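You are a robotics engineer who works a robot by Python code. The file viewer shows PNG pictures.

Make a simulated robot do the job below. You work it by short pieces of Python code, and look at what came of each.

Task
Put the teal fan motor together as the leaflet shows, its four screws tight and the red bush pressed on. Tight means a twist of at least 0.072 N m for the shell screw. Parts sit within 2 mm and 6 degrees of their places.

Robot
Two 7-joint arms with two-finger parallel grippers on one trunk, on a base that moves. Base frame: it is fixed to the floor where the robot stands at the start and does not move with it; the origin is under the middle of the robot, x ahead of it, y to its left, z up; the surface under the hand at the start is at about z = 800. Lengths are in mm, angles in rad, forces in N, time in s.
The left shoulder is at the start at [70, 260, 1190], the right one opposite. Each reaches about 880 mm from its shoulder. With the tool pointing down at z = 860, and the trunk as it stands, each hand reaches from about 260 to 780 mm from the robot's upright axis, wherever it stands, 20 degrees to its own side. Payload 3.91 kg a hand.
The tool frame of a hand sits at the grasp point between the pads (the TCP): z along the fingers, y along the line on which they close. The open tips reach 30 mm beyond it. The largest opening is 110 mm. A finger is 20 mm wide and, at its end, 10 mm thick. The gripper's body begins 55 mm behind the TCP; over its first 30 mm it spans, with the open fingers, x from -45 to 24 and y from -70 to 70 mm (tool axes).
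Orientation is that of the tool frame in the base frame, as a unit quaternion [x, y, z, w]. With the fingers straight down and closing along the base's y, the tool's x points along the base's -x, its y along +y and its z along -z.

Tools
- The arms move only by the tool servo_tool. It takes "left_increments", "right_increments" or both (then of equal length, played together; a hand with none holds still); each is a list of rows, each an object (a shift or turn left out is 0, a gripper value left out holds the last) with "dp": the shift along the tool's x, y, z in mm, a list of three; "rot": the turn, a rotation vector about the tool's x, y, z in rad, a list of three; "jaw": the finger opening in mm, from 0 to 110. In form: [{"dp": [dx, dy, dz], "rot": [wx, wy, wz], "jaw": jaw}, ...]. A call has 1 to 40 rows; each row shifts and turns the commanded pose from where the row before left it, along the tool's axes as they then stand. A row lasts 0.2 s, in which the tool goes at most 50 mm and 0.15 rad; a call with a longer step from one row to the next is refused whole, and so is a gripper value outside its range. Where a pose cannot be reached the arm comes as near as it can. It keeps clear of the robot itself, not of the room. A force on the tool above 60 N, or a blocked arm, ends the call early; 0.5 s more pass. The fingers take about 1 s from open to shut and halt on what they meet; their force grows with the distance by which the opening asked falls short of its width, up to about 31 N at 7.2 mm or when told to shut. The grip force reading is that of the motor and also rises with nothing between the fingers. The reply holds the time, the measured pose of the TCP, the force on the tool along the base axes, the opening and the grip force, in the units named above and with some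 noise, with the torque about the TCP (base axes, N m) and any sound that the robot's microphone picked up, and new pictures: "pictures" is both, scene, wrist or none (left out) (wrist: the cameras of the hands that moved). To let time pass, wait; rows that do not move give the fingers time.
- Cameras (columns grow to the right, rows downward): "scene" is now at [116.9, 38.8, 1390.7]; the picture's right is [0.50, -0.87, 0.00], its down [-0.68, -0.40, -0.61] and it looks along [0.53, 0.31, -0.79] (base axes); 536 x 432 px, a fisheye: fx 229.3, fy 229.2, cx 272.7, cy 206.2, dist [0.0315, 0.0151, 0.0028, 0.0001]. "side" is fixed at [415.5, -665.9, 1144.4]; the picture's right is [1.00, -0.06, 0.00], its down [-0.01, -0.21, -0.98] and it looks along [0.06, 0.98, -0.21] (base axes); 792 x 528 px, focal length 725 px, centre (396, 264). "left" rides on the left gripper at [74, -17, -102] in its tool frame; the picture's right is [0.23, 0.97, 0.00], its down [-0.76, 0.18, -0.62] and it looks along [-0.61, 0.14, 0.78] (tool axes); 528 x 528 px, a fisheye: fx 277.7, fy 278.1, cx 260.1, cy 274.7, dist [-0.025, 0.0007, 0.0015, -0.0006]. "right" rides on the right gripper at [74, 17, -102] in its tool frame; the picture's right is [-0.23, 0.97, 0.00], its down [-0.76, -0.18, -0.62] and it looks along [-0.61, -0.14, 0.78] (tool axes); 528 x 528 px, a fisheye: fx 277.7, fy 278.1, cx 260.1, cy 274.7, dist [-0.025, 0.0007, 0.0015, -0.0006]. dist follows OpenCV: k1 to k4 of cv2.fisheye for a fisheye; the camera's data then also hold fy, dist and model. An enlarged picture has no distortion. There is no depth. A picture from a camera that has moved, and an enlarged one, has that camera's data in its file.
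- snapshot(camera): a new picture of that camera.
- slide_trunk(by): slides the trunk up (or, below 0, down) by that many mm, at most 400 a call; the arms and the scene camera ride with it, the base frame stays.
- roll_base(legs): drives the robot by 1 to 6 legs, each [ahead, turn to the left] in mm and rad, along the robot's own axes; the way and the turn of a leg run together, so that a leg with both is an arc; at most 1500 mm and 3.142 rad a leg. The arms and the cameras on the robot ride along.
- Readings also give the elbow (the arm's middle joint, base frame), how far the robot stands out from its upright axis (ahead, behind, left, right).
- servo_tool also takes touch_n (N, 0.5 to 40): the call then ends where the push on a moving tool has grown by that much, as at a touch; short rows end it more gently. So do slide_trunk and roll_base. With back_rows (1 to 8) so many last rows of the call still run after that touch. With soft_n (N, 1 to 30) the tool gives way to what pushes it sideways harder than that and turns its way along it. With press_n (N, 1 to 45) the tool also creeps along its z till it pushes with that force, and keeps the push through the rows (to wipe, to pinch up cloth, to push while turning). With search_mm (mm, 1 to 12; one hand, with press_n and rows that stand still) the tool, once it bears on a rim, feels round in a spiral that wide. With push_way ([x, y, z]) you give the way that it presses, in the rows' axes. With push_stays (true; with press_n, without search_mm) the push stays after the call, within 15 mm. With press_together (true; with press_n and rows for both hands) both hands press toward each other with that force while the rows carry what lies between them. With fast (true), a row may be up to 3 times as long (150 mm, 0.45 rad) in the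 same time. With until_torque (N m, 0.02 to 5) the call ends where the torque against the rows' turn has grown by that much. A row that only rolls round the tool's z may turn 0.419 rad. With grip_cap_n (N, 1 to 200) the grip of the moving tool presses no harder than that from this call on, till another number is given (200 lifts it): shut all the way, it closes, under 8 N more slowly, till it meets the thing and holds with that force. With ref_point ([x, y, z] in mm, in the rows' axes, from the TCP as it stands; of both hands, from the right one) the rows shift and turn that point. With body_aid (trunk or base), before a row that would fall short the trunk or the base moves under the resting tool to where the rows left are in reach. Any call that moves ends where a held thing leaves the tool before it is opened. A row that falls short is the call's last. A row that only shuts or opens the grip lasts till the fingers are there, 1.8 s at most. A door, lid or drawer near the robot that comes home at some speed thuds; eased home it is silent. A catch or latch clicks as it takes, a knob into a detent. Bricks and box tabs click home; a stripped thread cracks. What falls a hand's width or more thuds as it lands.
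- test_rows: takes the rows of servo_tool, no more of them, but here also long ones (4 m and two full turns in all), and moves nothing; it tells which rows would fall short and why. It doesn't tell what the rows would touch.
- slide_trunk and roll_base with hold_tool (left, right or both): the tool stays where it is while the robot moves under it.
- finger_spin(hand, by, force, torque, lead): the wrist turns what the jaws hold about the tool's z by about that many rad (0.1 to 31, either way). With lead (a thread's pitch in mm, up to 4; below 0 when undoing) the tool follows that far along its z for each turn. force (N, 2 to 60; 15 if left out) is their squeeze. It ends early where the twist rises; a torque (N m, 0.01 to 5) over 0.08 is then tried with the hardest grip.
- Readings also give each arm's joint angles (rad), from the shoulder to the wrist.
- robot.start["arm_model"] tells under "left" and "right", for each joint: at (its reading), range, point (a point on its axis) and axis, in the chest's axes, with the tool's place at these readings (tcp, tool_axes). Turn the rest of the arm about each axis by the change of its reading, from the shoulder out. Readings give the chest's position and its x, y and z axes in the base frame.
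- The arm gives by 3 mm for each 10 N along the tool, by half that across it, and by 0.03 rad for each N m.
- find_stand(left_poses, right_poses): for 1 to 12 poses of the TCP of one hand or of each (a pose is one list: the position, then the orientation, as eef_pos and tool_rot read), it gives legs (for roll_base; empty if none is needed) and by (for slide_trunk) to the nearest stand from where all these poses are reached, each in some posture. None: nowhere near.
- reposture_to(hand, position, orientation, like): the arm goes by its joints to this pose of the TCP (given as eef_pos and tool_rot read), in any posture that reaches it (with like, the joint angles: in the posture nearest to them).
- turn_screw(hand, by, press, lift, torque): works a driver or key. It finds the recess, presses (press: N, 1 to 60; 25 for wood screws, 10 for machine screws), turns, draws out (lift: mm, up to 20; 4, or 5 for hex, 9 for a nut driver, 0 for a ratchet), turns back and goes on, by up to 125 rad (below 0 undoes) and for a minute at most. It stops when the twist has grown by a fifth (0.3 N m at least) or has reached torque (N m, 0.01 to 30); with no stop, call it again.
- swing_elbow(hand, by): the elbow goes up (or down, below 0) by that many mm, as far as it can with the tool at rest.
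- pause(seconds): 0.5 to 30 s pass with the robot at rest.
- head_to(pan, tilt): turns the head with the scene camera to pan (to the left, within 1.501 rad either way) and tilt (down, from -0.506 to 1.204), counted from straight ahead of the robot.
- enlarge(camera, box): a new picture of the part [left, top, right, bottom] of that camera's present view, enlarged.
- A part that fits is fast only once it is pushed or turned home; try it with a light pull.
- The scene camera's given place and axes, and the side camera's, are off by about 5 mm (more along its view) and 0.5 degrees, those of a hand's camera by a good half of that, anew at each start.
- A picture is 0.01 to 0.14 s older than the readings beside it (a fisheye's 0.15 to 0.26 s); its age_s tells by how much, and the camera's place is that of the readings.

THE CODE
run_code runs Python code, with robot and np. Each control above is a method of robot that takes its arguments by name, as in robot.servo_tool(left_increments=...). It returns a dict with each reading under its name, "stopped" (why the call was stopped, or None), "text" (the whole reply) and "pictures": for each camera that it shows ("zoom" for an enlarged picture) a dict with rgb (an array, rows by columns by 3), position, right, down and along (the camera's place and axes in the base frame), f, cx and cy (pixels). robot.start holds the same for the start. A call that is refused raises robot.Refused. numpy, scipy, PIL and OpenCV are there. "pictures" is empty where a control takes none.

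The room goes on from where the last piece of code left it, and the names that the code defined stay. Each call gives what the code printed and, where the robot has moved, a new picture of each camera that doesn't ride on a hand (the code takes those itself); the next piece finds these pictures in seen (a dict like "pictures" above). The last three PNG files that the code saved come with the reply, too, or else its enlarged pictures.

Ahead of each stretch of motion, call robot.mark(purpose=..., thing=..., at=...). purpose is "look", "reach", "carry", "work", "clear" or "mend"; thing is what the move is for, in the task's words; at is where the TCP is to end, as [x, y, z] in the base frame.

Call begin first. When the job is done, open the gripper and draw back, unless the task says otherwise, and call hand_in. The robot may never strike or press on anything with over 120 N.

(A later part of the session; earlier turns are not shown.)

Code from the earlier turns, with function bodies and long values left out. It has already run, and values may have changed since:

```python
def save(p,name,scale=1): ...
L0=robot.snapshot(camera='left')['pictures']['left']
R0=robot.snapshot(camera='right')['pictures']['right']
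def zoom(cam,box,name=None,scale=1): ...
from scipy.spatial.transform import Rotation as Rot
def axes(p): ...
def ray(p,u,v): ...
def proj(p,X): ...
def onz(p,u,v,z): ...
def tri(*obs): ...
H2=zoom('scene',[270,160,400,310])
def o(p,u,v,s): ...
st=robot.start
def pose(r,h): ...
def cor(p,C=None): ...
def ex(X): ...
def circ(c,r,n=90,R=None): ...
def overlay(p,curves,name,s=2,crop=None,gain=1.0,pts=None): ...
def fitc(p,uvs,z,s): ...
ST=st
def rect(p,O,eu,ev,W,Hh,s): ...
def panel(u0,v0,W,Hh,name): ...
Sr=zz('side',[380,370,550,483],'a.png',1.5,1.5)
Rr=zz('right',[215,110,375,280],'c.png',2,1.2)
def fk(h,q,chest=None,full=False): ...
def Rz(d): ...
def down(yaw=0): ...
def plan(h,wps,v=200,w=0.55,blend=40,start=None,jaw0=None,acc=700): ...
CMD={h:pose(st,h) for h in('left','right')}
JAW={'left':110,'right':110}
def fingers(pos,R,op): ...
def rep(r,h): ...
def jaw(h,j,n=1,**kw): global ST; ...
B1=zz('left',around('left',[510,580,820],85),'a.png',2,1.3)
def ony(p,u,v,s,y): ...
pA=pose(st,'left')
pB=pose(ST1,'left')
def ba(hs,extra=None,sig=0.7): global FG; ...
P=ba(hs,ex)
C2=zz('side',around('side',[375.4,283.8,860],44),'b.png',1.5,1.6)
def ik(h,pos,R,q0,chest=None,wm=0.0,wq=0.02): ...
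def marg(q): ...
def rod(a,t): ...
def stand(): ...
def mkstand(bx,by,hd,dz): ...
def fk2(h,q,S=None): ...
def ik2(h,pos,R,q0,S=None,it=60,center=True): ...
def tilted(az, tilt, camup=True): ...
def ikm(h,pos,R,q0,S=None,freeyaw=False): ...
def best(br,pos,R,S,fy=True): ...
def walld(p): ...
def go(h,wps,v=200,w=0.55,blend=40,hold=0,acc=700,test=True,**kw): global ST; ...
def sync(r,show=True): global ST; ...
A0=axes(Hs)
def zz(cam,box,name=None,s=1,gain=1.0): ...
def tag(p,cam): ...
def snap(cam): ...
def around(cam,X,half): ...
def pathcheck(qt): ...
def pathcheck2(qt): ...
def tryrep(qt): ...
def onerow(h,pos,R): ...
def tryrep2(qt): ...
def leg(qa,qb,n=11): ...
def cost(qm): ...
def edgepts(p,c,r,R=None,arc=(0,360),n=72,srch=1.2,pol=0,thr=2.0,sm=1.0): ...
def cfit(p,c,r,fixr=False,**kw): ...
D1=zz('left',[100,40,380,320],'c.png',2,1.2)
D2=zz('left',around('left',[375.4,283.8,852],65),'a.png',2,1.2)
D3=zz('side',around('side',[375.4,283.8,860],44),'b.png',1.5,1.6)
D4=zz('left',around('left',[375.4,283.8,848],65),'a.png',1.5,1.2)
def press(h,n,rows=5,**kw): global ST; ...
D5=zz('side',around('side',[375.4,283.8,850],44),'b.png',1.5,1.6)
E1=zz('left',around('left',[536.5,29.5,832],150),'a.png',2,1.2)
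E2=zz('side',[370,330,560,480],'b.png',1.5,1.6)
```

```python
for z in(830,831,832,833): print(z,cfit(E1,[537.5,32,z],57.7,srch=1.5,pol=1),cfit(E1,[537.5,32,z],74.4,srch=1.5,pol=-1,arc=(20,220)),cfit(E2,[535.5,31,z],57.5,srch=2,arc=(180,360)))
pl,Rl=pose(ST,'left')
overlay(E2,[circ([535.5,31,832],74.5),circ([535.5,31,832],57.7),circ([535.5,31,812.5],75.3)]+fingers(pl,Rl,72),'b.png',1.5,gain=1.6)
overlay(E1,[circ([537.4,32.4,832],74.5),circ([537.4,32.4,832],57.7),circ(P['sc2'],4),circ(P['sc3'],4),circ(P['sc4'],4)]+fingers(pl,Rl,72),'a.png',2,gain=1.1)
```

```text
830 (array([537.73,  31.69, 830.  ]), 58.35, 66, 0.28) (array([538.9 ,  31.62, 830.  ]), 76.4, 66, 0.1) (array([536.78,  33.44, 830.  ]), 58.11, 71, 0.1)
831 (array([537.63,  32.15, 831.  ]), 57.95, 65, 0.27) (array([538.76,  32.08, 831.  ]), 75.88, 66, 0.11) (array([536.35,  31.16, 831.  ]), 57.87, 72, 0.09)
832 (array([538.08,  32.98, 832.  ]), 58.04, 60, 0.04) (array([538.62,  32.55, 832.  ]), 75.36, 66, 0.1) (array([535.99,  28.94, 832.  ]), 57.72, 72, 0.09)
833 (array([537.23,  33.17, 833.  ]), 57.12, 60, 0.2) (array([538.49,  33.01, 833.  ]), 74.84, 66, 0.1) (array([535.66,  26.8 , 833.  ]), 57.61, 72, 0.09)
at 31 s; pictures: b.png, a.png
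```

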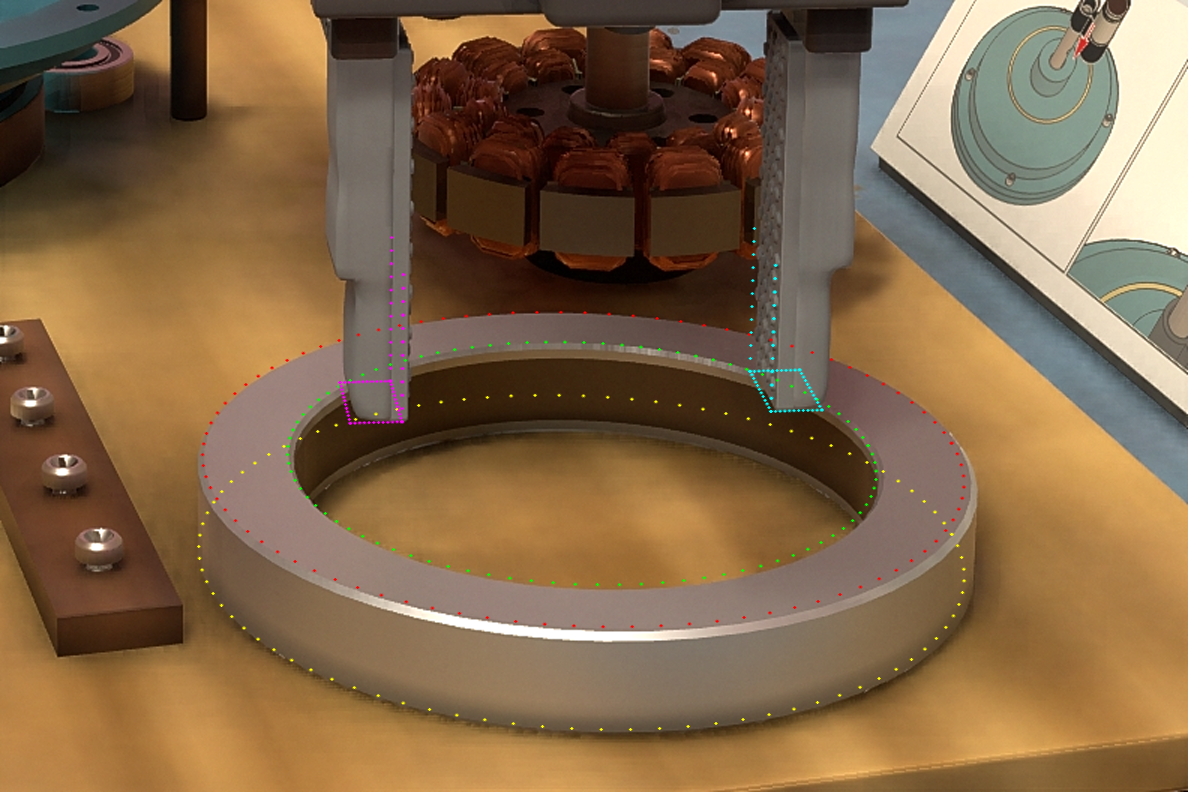

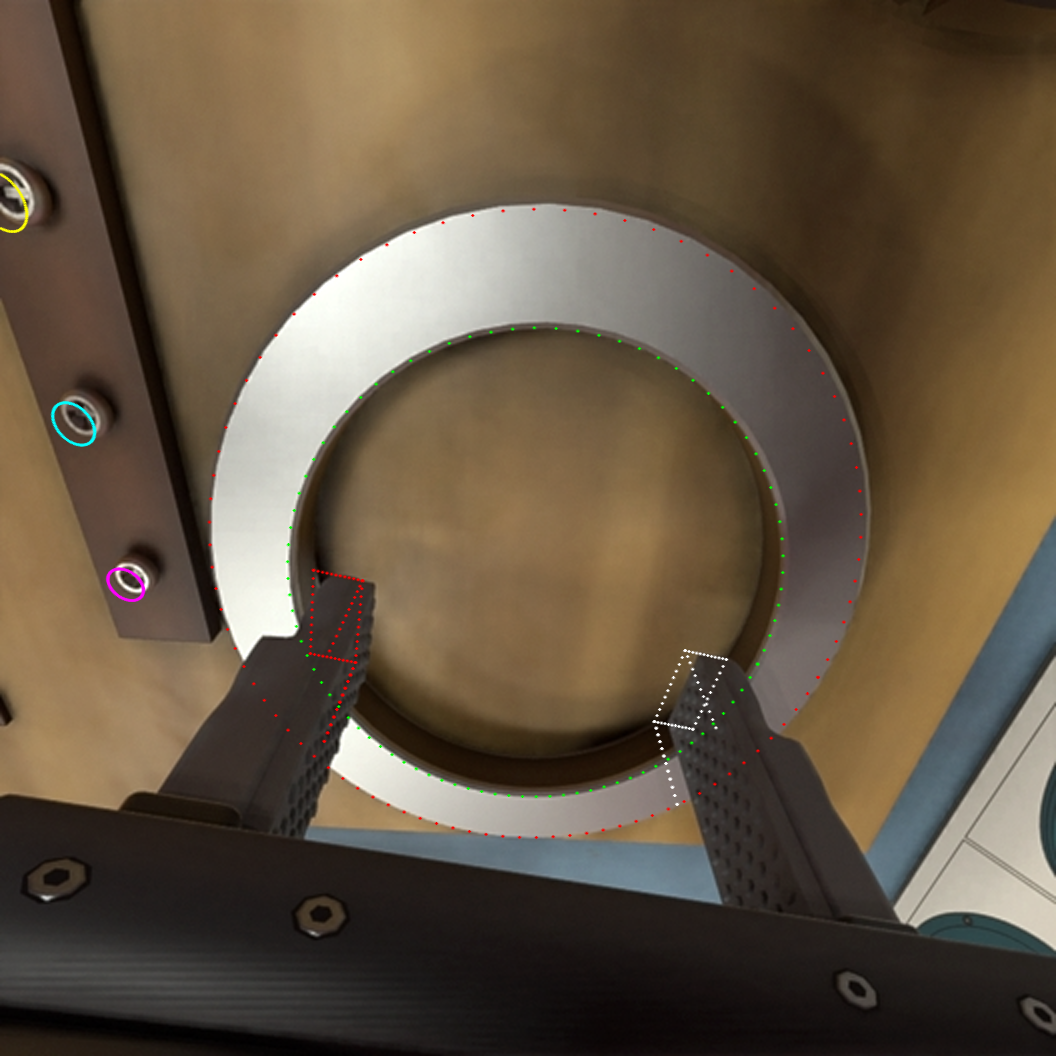

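```python
for n,p in [('E1',E1),('D2',D2),('D1',D1),('D4',D4)]:
    pp,RR=p['tool'];print(n,RR.T@(p['position']-pp),(axes(p)@RR).round(4).tolist())
print(Rot.from_matrix(RR).as_quat(),ST['left_tool_rot'],ST['left_eef_pos'])
for i in range(3):
    p=snap('left');print(p['position'],axes(p).round(4).tolist())
print(pB[1].T@(B1['position']-pB[0]),(axes(B1)@pB[1]).round(4).tolist());print(pA[1].T@(L0['position']-pA[0]),(axes(L0)@pA[1]).round(4).tolist())
```

```text
E1 [  73.36  -15.24 -102.28] [[0.2277, 0.9737, 0.0], [-0.762, 0.1782, -0.6226], [-0.6063, 0.1418, 0.7826]]
D2 [  73.35  -17.74 -103.23] [[0.227, 0.9739, -0.0009], [-0.762, 0.1772, -0.6229], [-0.6066, 0.1421, 0.7823]]
D1 [  73.98  -17.41 -102.43] [[0.2289, 0.9735, -0.0003], [-0.7604, 0.1787, -0.6244], [-0.6077, 0.1432, 0.7812]]
D4 [  73.45  -17.95 -102.68] [[0.2289, 0.9735, 0.0004], [-0.7617, 0.1794, -0.6226], [-0.6061, 0.1422, 0.7826]]
[ 0.71  0.71 -0.    0.  ] [0.707, 0.707, -0.001, 0.0] [534.6, 28.2, 875.5]
[519.5 101.7 977.7] [[0.9737, 0.2277, -0.0017], [0.1791, -0.7611, 0.6234], [0.1407, -0.6074, -0.7819]]
[519.5 101.7 977.7] [[0.9737, 0.2277, -0.0017], [0.1791, -0.7611, 0.6234], [0.1407, -0.6074, -0.7819]]
[519.5 101.7 977.7] [[0.9737, 0.2277, -0.0017], [0.1791, -0.7611, 0.6234], [0.1407, -0.6074, -0.7819]]
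[  73.2  -17.9 -102.4] [[0.226, 0.9741, -0.0014], [-0.762, 0.1759, -0.6232], [-0.6068, 0.1419, 0.782]]
[  72.6   -18.51 -102.76] [[0.227, 0.9739, -0.0007], [-0.7614, 0.177, -0.6237], [-0.6072, 0.1422, 0.7817]]
at 31 s; pictures: none, as the robot has not moved
```

```python
MNT={'left':np.array([73.3,-17.8,-102.6]),'right':pose(st,'right')[1].T@(R0['position']-pose(st,'right')[0])}
MR={'left':np.mean([axes(p)@p['tool'][1] for p in(E1,D2,D1,D4)]+[axes(B1)@pB[1],axes(L0)@pA[1]],0),'right':axes(R0)@pose(st,'right')[1]}
for h in MR: U,_,Vt=np.linalg.svd(MR[h]);MR[h]=U@Vt
print(MNT)
def toolof(p,h):
    R=axes(p).T@MR[h];U,_,Vt=np.linalg.svd(R);R=U@Vt
    return np.array(p['position'])-R@MNT[h],R
def now(h): return toolof(robot.snapshot(camera=h)['pictures'][h],h)
def tag(p,cam):
    p['cam']=cam
    if cam in('left','right'): p['tool']=toolof(p,cam);p['Rm']=p['tool'][1]
    else: p['Rm']=np.eye(3) if cam=='side' else axes(p).T@A0
    return p
def rep(r,h):
    p,R=now(h)
    print(h,'t',r['time_s'],'STOP' if r['stopped'] else '','pos',p,'rd',np.array(r[h+'_eef_pos'])-p,'err',p-CMD[h][0],'rerr',np.degrees(Rot.from_matrix(R@CMD[h][1].T).as_rotvec()),'F',r[h+'_force'],'M',r[h+'_moment'],'op',r[h+'_opening'],r[h+'_grasp_force'])
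    print('   q',r[h+'_joint angles'],'elbow',r[h+'_elbow'],'chest',r['chest position'])
    known=('time_s','left_','right_','trunk travel','robot x','stands out','chest','head pan','left joints allow','right joints allow')
    for l in r['text'].split('\n'):
        if l and not l.startswith(known): print('   >>',l)
def go(h,wps,v=200,w=0.55,blend=40,hold=0,acc=700,test=True,off=None,**kw):
    global ST
    CMD[h]=(now(h)[0]+(0 if off is None else np.array(off)),CMD[h][1])
    rows,end,j=plan(h,wps,v,w,blend,acc=acc)
    if test:
        t=robot.test_rows(**{h+'_increments':rows})['text']
        if not t.startswith('every row is in reach'): raise RuntimeError(t)
    rows+=[{'dp':[0,0,0]}]*hold
    r=robot.servo_tool(**{h+'_increments':rows},**kw);ST=r;JAW[h]=j
    CMD[h]=end;rep(r,h)
    if r['stopped'] or 'out of reach' in r['text']: CMD[h]=now(h)
    return r
print(now('left'))
go('left',[([537.5,32,845.5],down(-90),78)],v=80)
jaw('left',110,n=3)
E3=zz('left',around('left',[536.5,29.5,832],170),'a.png',2,1.2)
E4=zz('side',[370,330,560,480],'b.png',1.5,1.6)
```

```text
{'left': array([  73.3,  -17.8, -102.6]), 'right': array([  73.64,   17.36, -102.42])}
(array([537.1 ,  28.33, 875.12]), array([[-0.,  1., -0.],
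       [ 1.,  0., -0.],
       [-0., -0., -1.]]))
left t 31.5  pos [537.16  35.32 843.32] rd [-1.26 -2.22 -0.52] err [-0.34  3.32 -2.18] rerr [-0.1   0.03  0.01] F [-0.3, -0.3, -0.3] M [0.02, 0.05, 0.01] op 77.7 0.0
   q [1.686, -0.225, -2.161, 1.222, -1.018, 0.307, 1.363] elbow [408.1, 209.5, 1217.7] chest [0.7, 0.2, 1190.4]
left t 37.1  pos [536.79  34.95 843.4 ] rd [-1.29 -2.25 -0.5 ] err [-0.71  2.95 -2.1 ] rerr [-0.03  0.12  0.  ] F [-2.9, -1.6, -0.4] M [0.16, -0.3, 0.0] op 95.1 0.2
   q [1.686, -0.227, -2.162, 1.218, -1.018, 0.311, 1.361] elbow [408.1, 209.5, 1217.7] chest [0.5, 0.0, 1190.4]
at 40 s; pictures: scene, side, a.png, b.png
```

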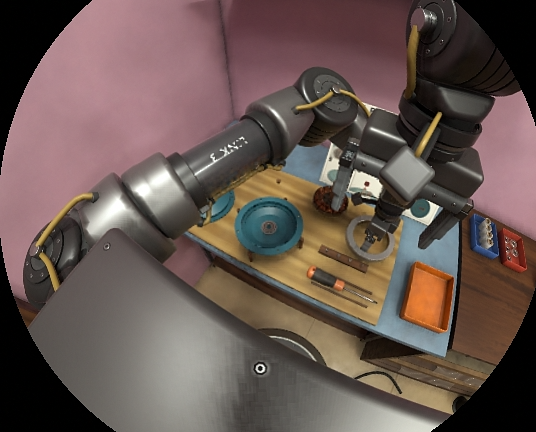

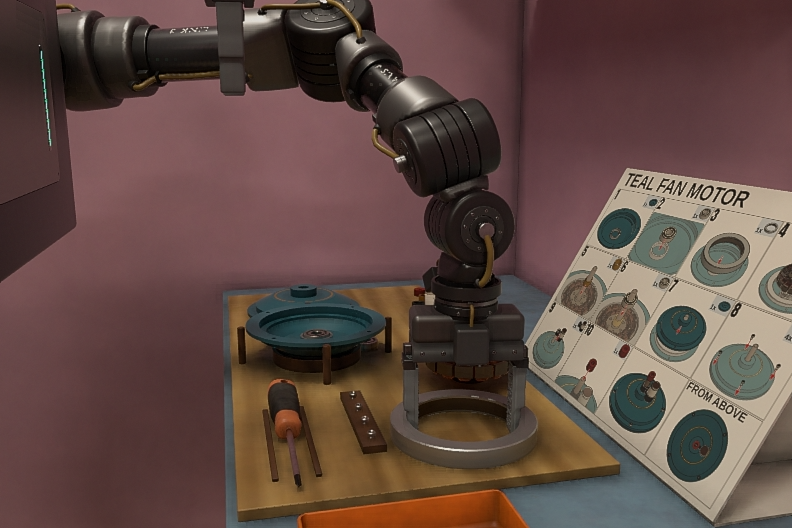

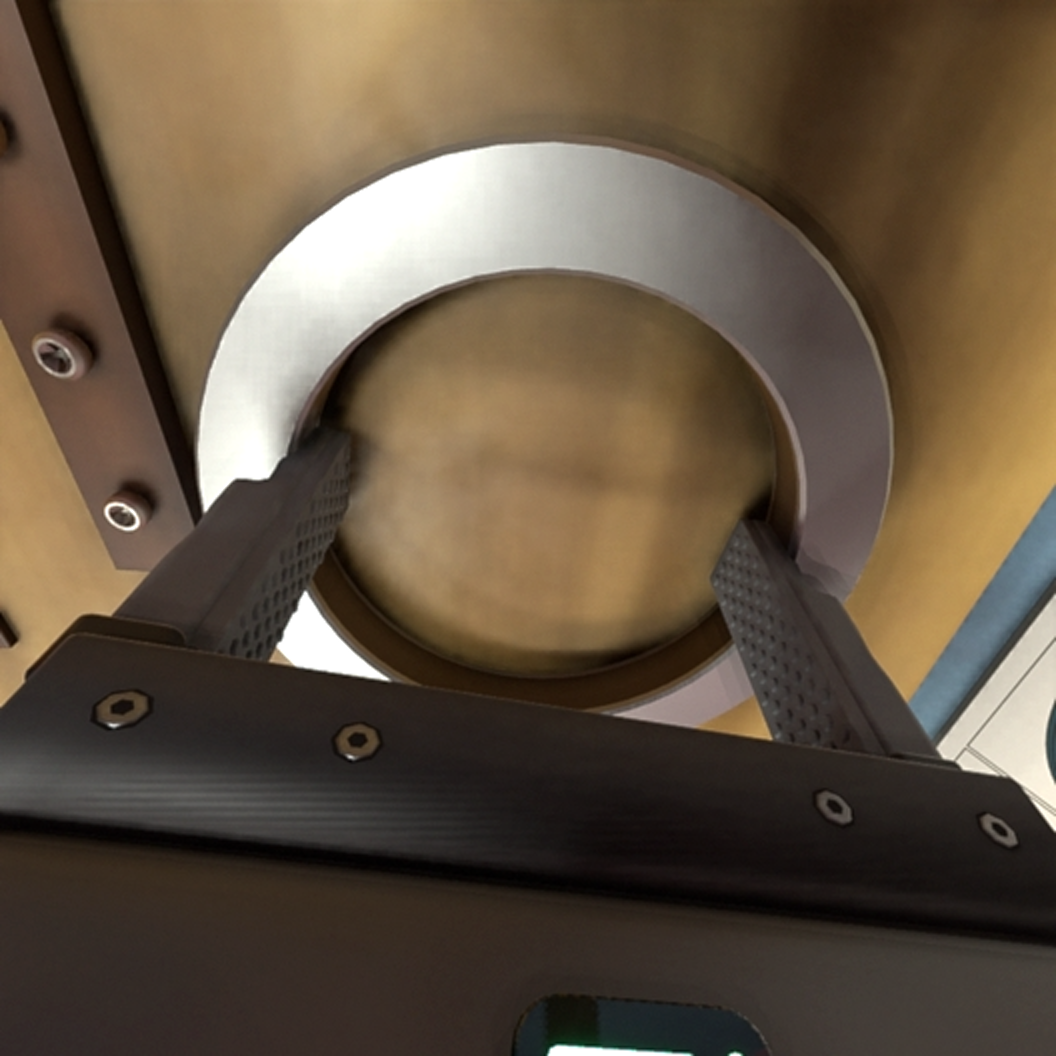

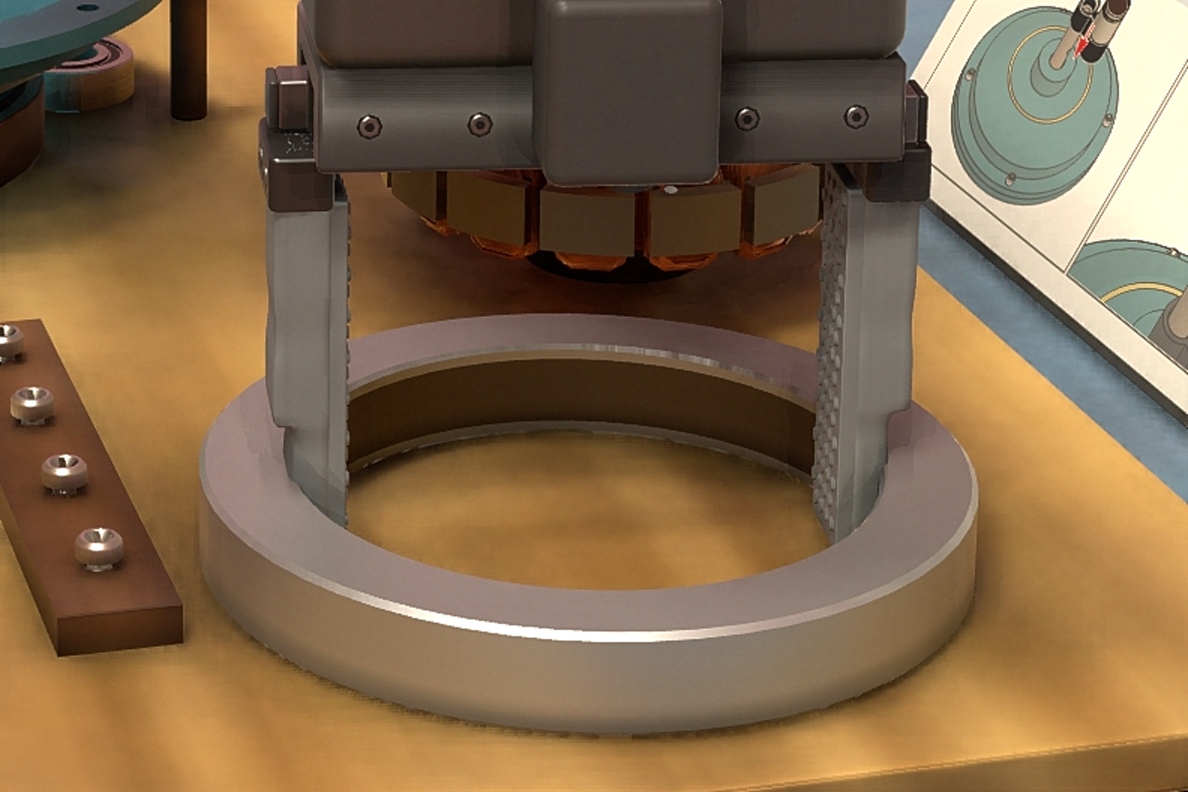

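```python
for nm,p,pw,a,b in [('D3',D3,D2,(478,430),(713,425)),('E2',E2,E1,(407,420),(777,410))]:
    t=toolof(pw,'left')[0];print(nm,'cam',t,'read',pw['tool'][0],'side',(ony(p,*a,1.5,t[1]-10)+ony(p,*b,1.5,t[1]-10))/2)
t=E3['tool'][0];print('E4',t,ST['left_eef_pos'],[ony(E4,*uv,1.5,t[1]-22) for uv in[(369,126),(480,124),(746,118),(855,117)]])
for z in(830,831,832): print(z,cfit(E3,[537.5,32,z],57.7,srch=1.5,pol=1,arc=(20,160)),cfit(E4,[535.5,31,z],57.5,srch=2,arc=(200,340)))
print(ST['text'])
```

```text
D3 cam [376.55 283.29 889.7 ] read [376.5 283.2 889.1] side [375.82 273.29 858.97]
E2 cam [537.1   28.33 875.12] read [534.6  28.2 875.5] side [535.73  18.33 845.61]
E4 [537.27  34.6  843.76] [535.5, 32.7, 842.9] [array([491.22,  12.6 , 907.4 ]), array([512.22,  12.6 , 907.27]), array([562.88,  12.6 , 907.19]), array([583.79,  12.6 , 906.87])]
830 (array([536.9 ,  32.25, 830.  ]), 58.85, 72, 0.1) (array([536.99,  33.57, 830.  ]), 58.46, 72, 0.06)
831 (array([536.75,  32.87, 831.  ]), 58.36, 72, 0.1) (array([536.54,  31.19, 831.  ]), 58.13, 72, 0.06)
832 (array([536.59,  33.5 , 832.  ]), 57.85, 72, 0.1) (array([536.15,  28.9 , 832.  ]), 57.91, 72, 0.06)
time_s: 37.1
left_eef_pos: [535.5, 32.7, 842.9]
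left_tool_rot: [0.707, 0.707, -0.001, -0.001]
left_force: [-2.9, -1.6, -0.4]
left_mean force: [-1.28, -0.75, -0.03]
left_moment: [0.16, -0.3, 0.0]
left_opening: 95.1
left_grasp_force: 0.2
left_joint angles: [1.686, -0.227, -2.162, 1.218, -1.018, 0.311, 1.361]
left_elbow: [408.1, 209.5, 1217.7]
right_eef_pos: [314.0, 48.1, 1187.0]
right_tool_rot: [-0.069, 0.998, 0.0, -0.001]
right_force: [0.3, -0.2, 0.4]
right_mean force: [0.04, 0.05, -0.02]
right_moment: [0.02, 0.0, 0.02]
right_opening: 110.1
right_grasp_force: 0.0
right_joint angles: [2.276, 0.033, -1.353, 2.021, -1.417, 0.726, -2.585]
right_elbow: [384.1, -192.6, 1439.9]
left joints allow a turn about the tool's z of: [4.538, -1.92]
trunk travel left (down, up): [-700.0, 240.0]
robot x, y, heading: [2.7, 0.0, 0.138]
stands out: [599.0, 284.0, 328.0, 323.0]
chest position: [0.5, 0.0, 1190.4]
chest axes: [[0.9904, 0.1379, 0.0], [-0.1379, 0.9904, 0.0002], [0.0001, -0.0002, 1.0]]
head pan, tilt: [0.524, 0.911]
at 40 s; pictures: none, as the robot has not moved
```

```python
robot.mark(purpose='carry',thing='rotor ring',at=[376.5,284.5,885])
go('left',[([537,34,862],None,None)],v=60,hold=2)
print(ST.get('left_mean force'))
E4=zz('side',[370,310,560,480],'b.png',1.5,1.6)
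```

```text
left t 42.0  pos [536.26  32.09 860.  ] rd [-0.06 -0.49 -0.8 ] err [-0.74 -1.91 -2.  ] rerr [-0.05  0.22 -0.03] F [-0.5, 0.7, -6.1] M [0.03, -0.02, 0.01] op 95.1 0.0
   q [1.714, -0.222, -2.138, 1.241, -1.037, 0.319, 1.372] elbow [405.1, 210.3, 1225.2] chest [1.2, 0.3, 1190.5]
[0.12, -0.22, -6.62]
at 43 s; pictures: scene, side, b.png
```

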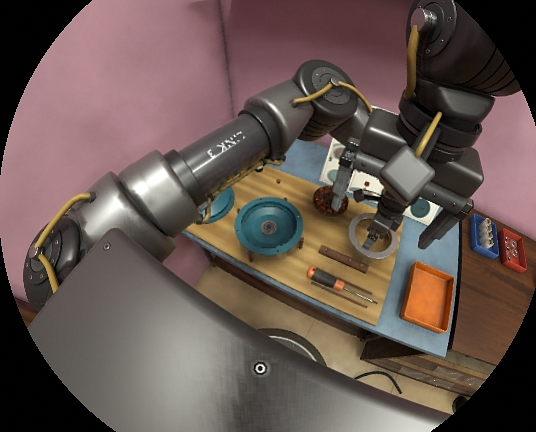

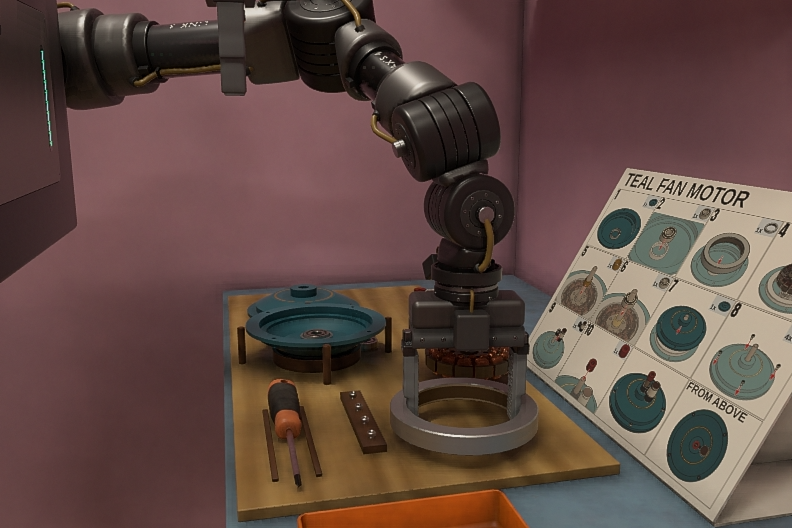

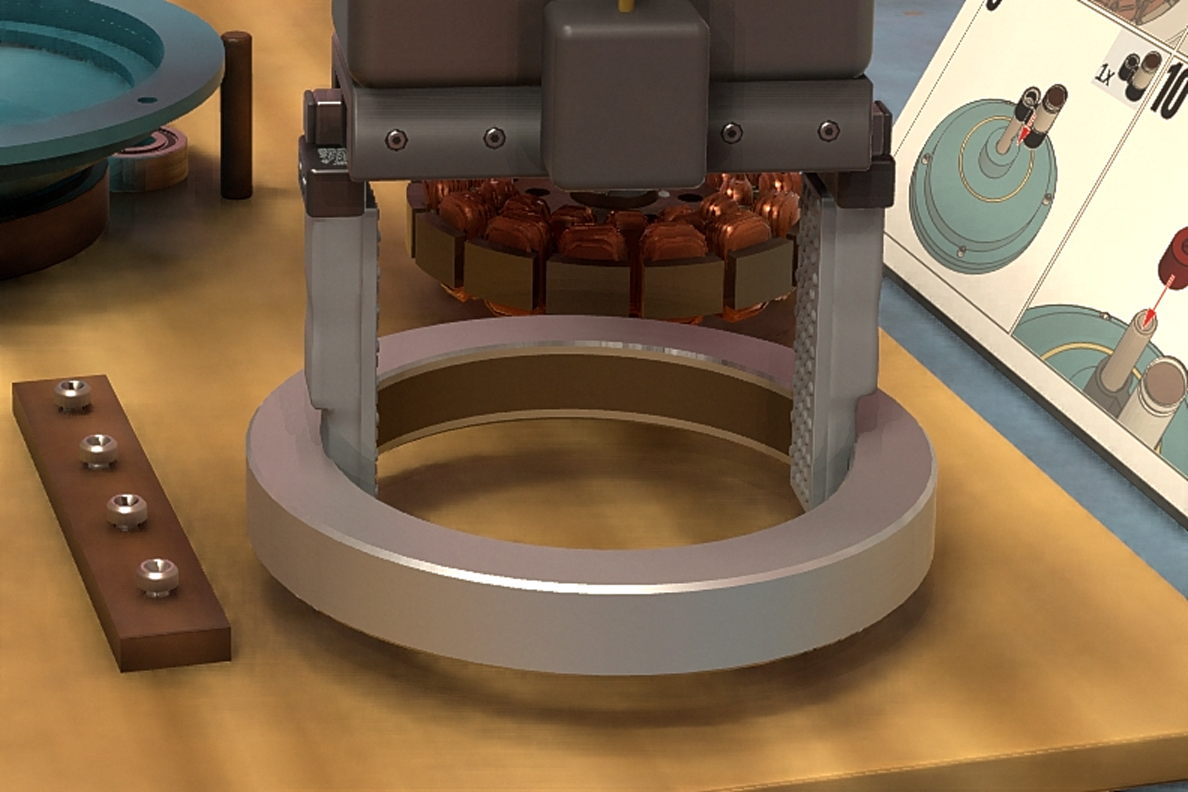

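```python
go('left',[([530,32,932],None),([376.5,286,932],None),([376.5,286,902],None)],v=150,blend=40,acc=400)
G1=zz('left',[90,40,400,350],'a.png',2,1.2)
G2=zz('side',[230,270,410,390],'b.png',1.5,1.6)
zt=G1['tool'][0][2]-12.8;print(zt)
print('ring',cfit(G1,[377,284,zt],57.9,srch=1.5,pol=1,arc=(20,160)),cfit(G1,[377,284,zt],75,srch=1.5,pol=-1,arc=(20,160)))
print('shell',cfit(G1,[377,284,863],95,srch=1.5,arc=(10,170)))
```

```text
left t 49.2  pos [376.16 286.58 900.1 ] rd [-0.86 -0.68  1.2 ] err [-0.34  0.58 -1.9 ] rerr [-0.12  0.18 -0.01] F [-0.8, -0.1, -7.0] M [0.0, 0.0, -0.01] op 95.1 0.0
   q [1.895, 0.552, -2.161, 2.248, -1.079, -0.031, 1.468] elbow [331.3, 488.6, 1282.3] chest [0.4, 1.2, 1189.7]
887.3978314169998
ring (array([375.42, 285.7 , 887.4 ]), 57.81, 70, 0.09) (array([374.03, 282.83, 887.4 ]), 79.86, 22, 0.06)
shell (array([375.97, 285.56, 863.  ]), 94.12, 71, 0.03)
at 52 s; pictures: scene, side, a.png, b.png
```

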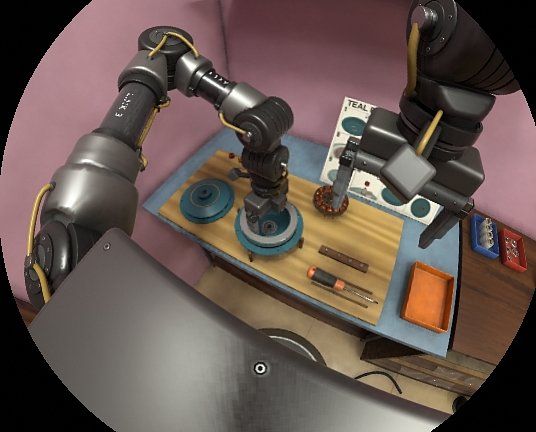

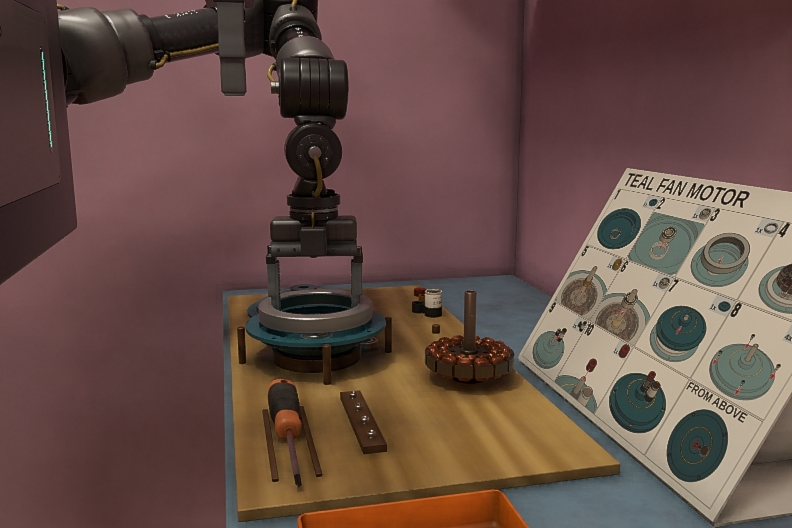

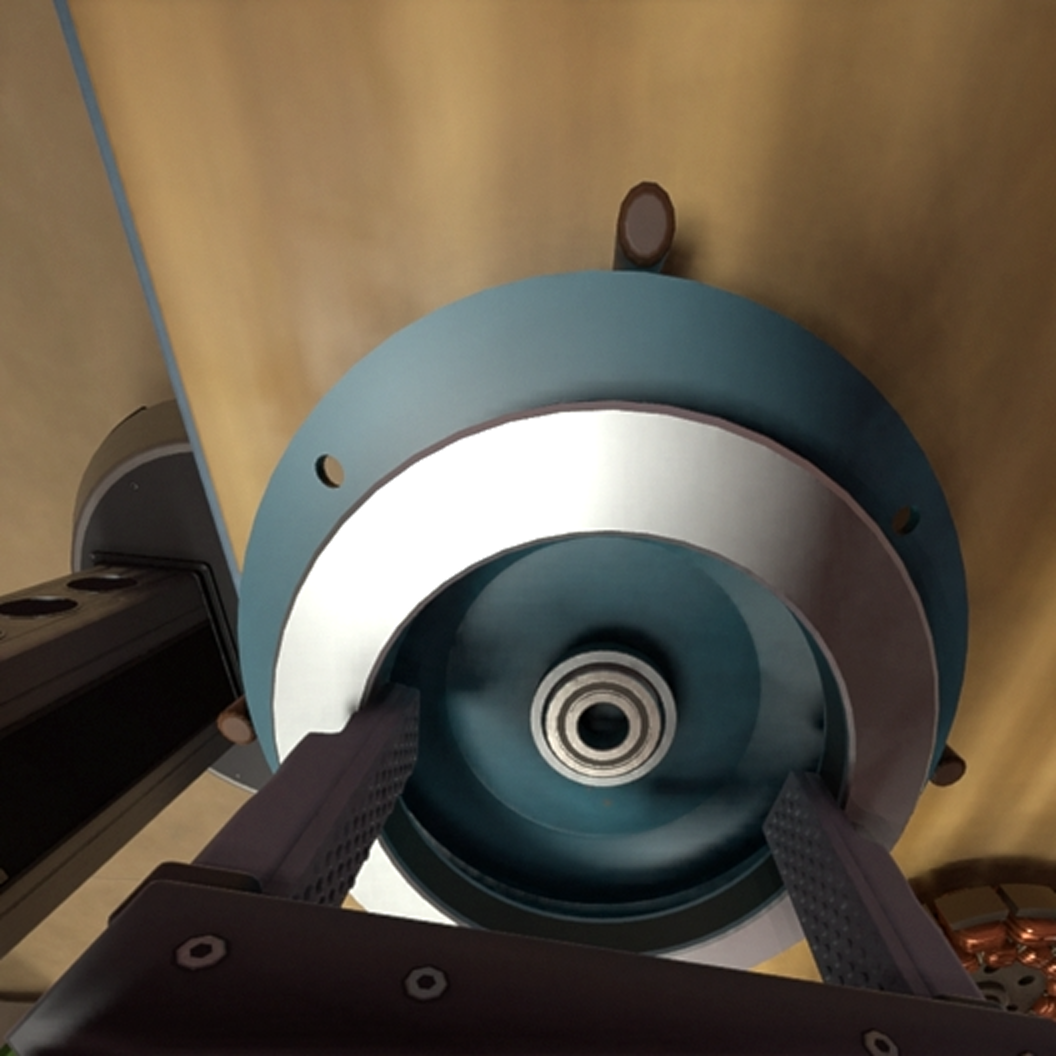

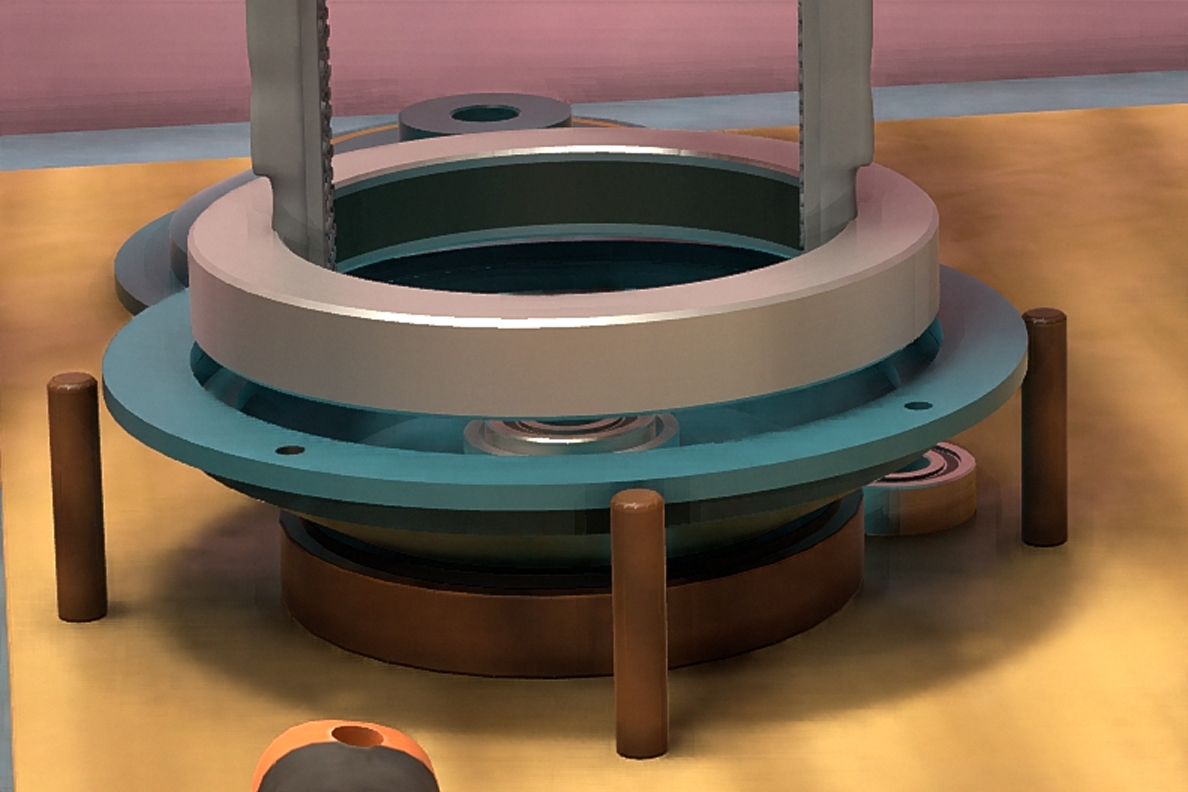

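```python
print(cfit(G1,[376,285,843],22.4,pol=-1),cfit(G1,[375.5,285.5,zt],74.9,srch=.8,arc=(90,190)))
p=now('left')[0];print(p)
go('left',[([p[0]+.2,p[1]-.3,880],None)],v=15,touch_n=7)
G2=zz('side',[230,270,410,390],'b.png',1.5,1.6)
G3=zz('left',[90,40,400,350],'a.png',1.5,1.2)
```

```text
(array([376.06, 285.07, 843.  ]), 22.28, 72, 0.05) (array([376.22, 284.68, 887.4 ]), 76.04, 69, 0.04)
[375.95 286.58 900.2 ]
left t 56.4  pos [375.92 288.22 883.62] rd [ 0.28 -1.42  0.98] err [-0.23  1.94  3.62] rerr [ 0.02  0.18 -0.04] F [0.3, 0.1, 1.0] M [0.03, -0.01, 0.01] op 95.1 0.1
   q [1.85, 0.55, -2.171, 2.222, -1.07, -0.068, 1.443] elbow [333.2, 486.9, 1267.3] chest [-0.1, 0.7, 1189.8]
at 59 s; pictures: scene, side, b.png, a.png
```

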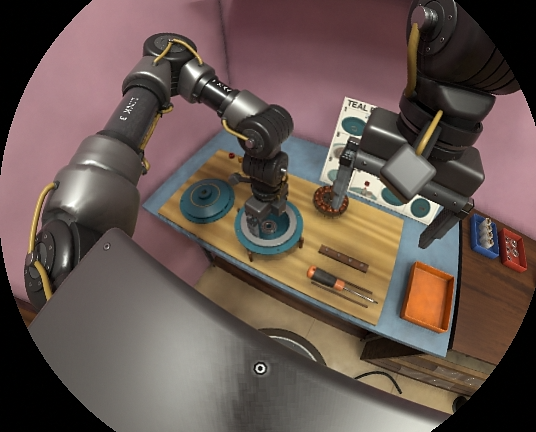

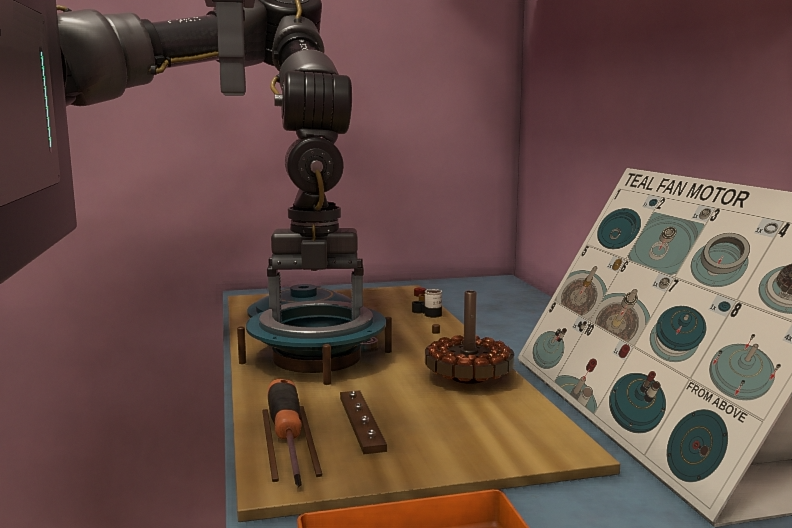

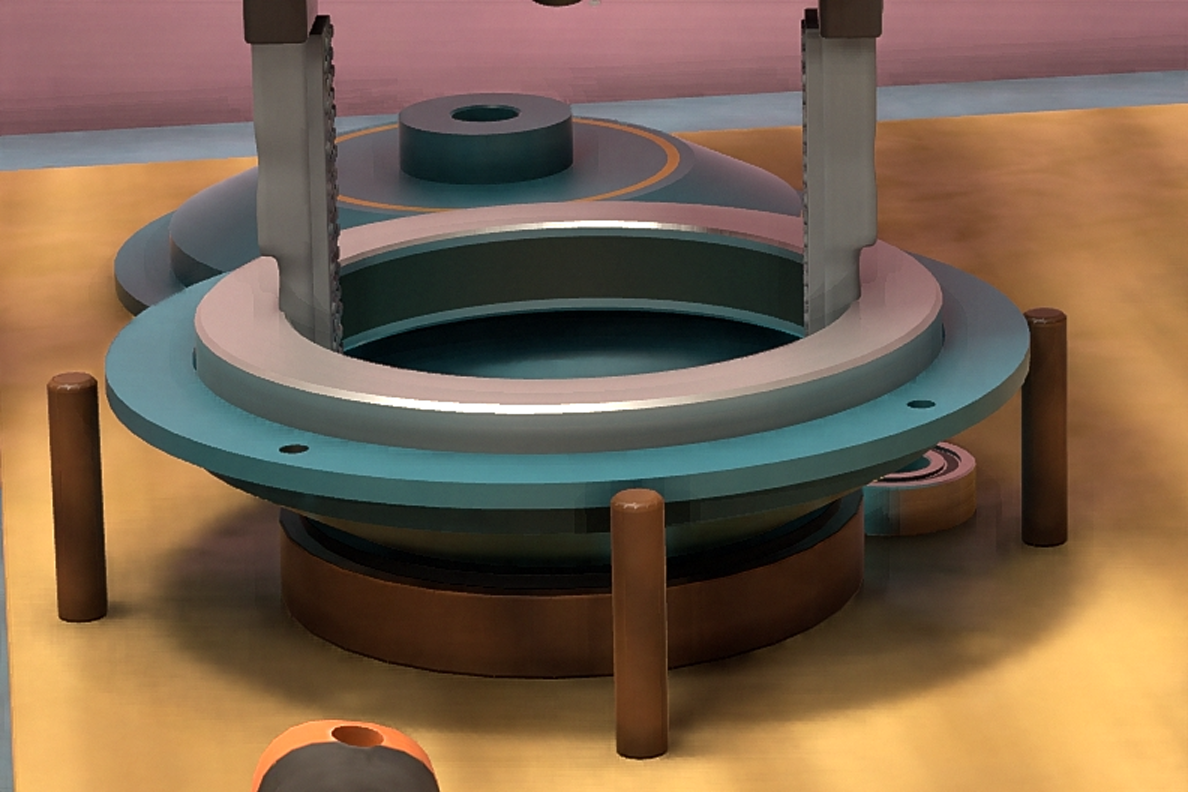

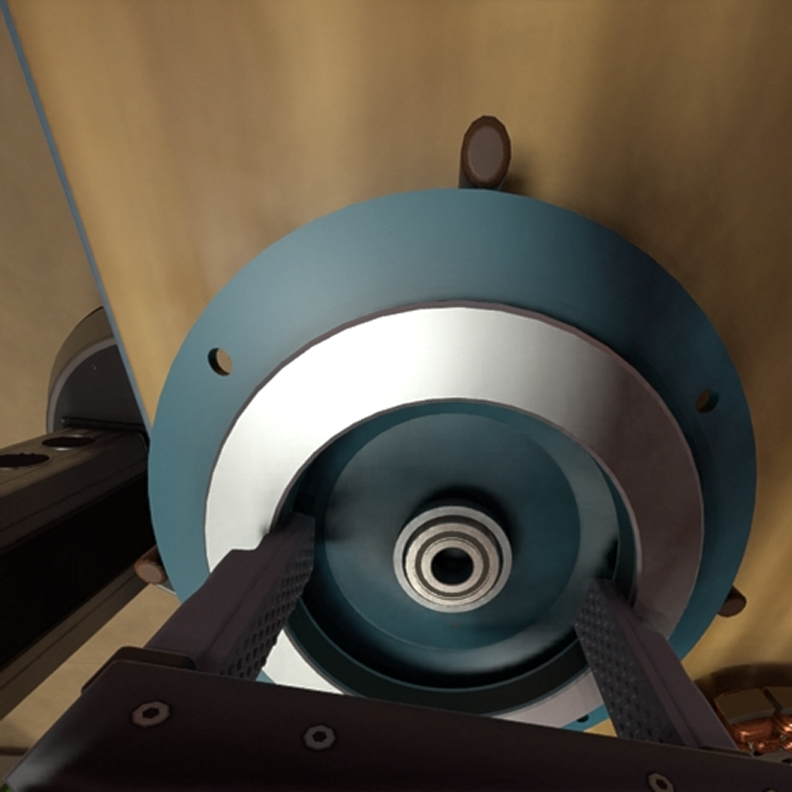

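```python
robot.mark(purpose='work',thing='rotor ring: press home',at=[376,287,883])
press('left',12,rows=4)
G2=zz('side',[230,270,410,390],'b.png',1.5,1.6)
print('ledge',ony(C2,640,314,1.5,283.8+76),ony(C2,640,327,1.5,283.8+69))
print('ring top near',ony(G2,560,404,1.5,285-75),'flange near',ony(G2,560,483,1.5,285-94.5),'ring top far',ony(G2,590,201,1.5,285+75))
print('ring height',ony(Sr,620,557,1.5,32-75)[2]-ony(Sr,620,691,1.5,32-75)[2])
```

```text
left t 60.0  pos [375.92 288.2  883.63] rd [ 0.28 -1.4   0.97] err [-0.23  1.93  3.63] rerr [ 0.01  0.18 -0.04] F [0.0, 1.8, 10.6] M [0.01, 0.11, -0.1] op 95.1 0.1
   q [1.848, 0.552, -2.169, 2.22, -1.07, -0.066, 1.44] elbow [333.2, 486.9, 1267.3] chest [-0.5, 0.4, 1188.6]
ledge [379.68 359.8  851.82] [379.88 352.8  851.63]
ring top near [376.76 210.   872.03] flange near [377.28 190.5  862.69] ring top far [377.62 360.   872.15]
ring height 19.672189615009643
at 61 s; pictures: scene, side, b.png
```

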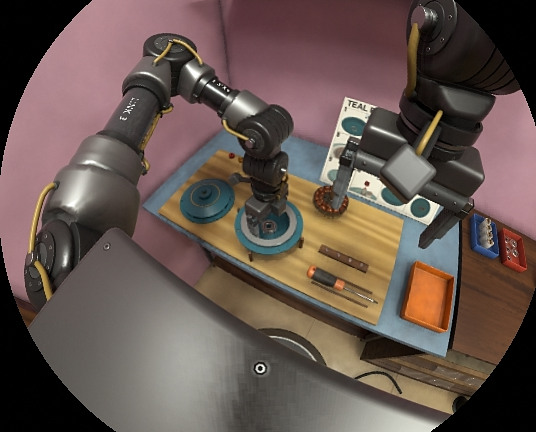

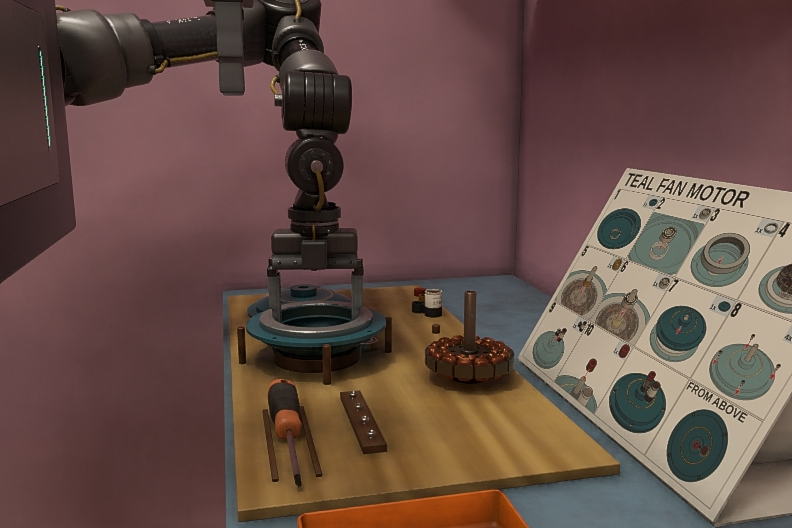

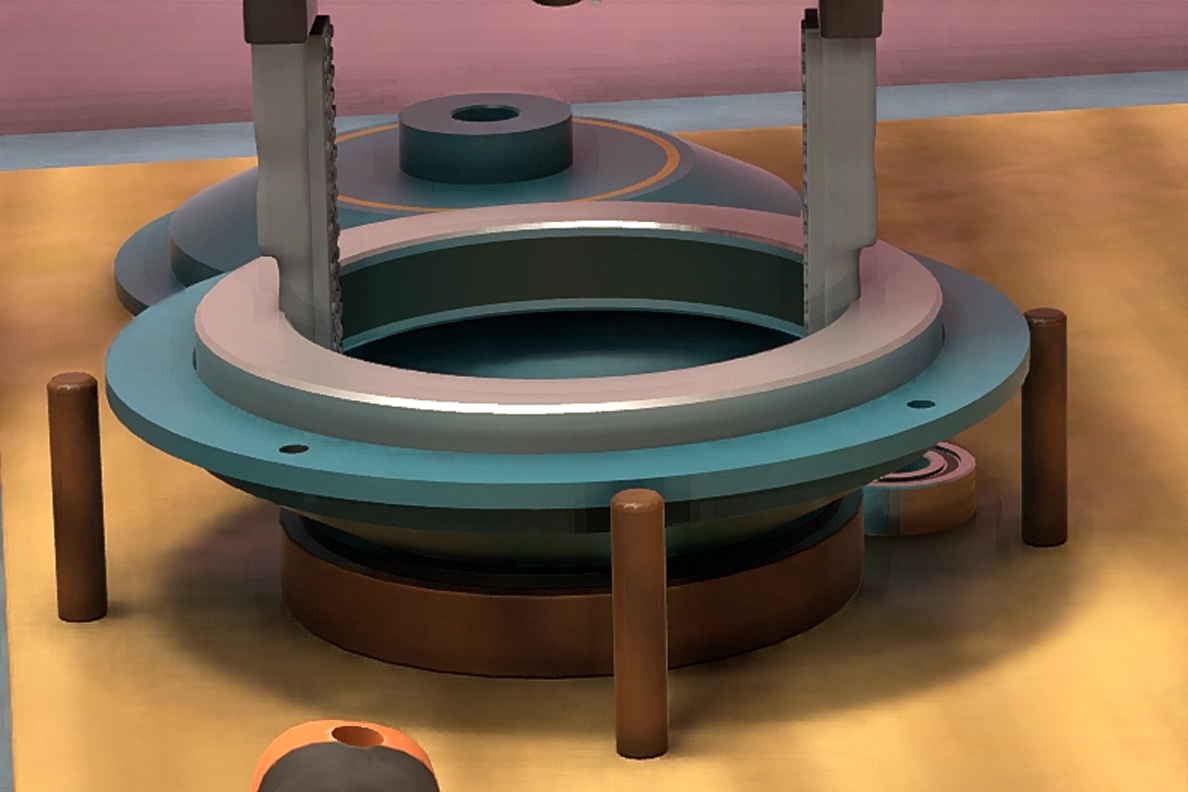

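```python
robot.mark(purpose='clear',thing='rotor ring',at=[376,285,930])
CMD['left']=(CMD['left'][0],down(-90))
jaw('left',78)
robot.mark(purpose='reach',thing='stator',at=[570.5,194.5,912])
go('left',[([378,284,960],None,70),([570.5,195,995],None,45),([570.5,195,965],None,45)],v=220,blend=45,off=[0,0,-5])
K1=zz('left',around('left',[570.5,194,885],110),'a.png',2,1.3)
K2=zz('side',around('side',[570.5,194,885],75),'b.png',1.5,1.8)
```

```text
left t 62.0  pos [379.11 288.48 880.03] rd [-1.41 -0.48  0.27] err [ 2.91  1.68 -4.57] rerr [-0.    0.24 -0.04] F [0.0, -0.2, 0.1] M [-0.03, 0.0, -0.01] op 78.3 0.2
   q [1.84, 0.55, -2.173, 2.217, -1.068, -0.075, 1.438] elbow [335.4, 487.7, 1260.5] chest [1.7, 1.9, 1188.1]
left t 64.7  pos [566.57 194.97 971.01] rd [ 0.13  1.23 -0.61] err [-3.93 -0.03  6.01] rerr [-0.21  0.16  0.11] F [-0.4, -0.3, -0.8] M [0.0, -0.01, 0.0] op 45.2 0.1
   q [1.936, 0.141, -2.119, 1.424, -1.129, 0.431, 1.141] elbow [385.4, 344.3, 1306.0] chest [-0.9, 1.3, 1186.7]
at 65 s; pictures: scene, side, a.png, b.png
```

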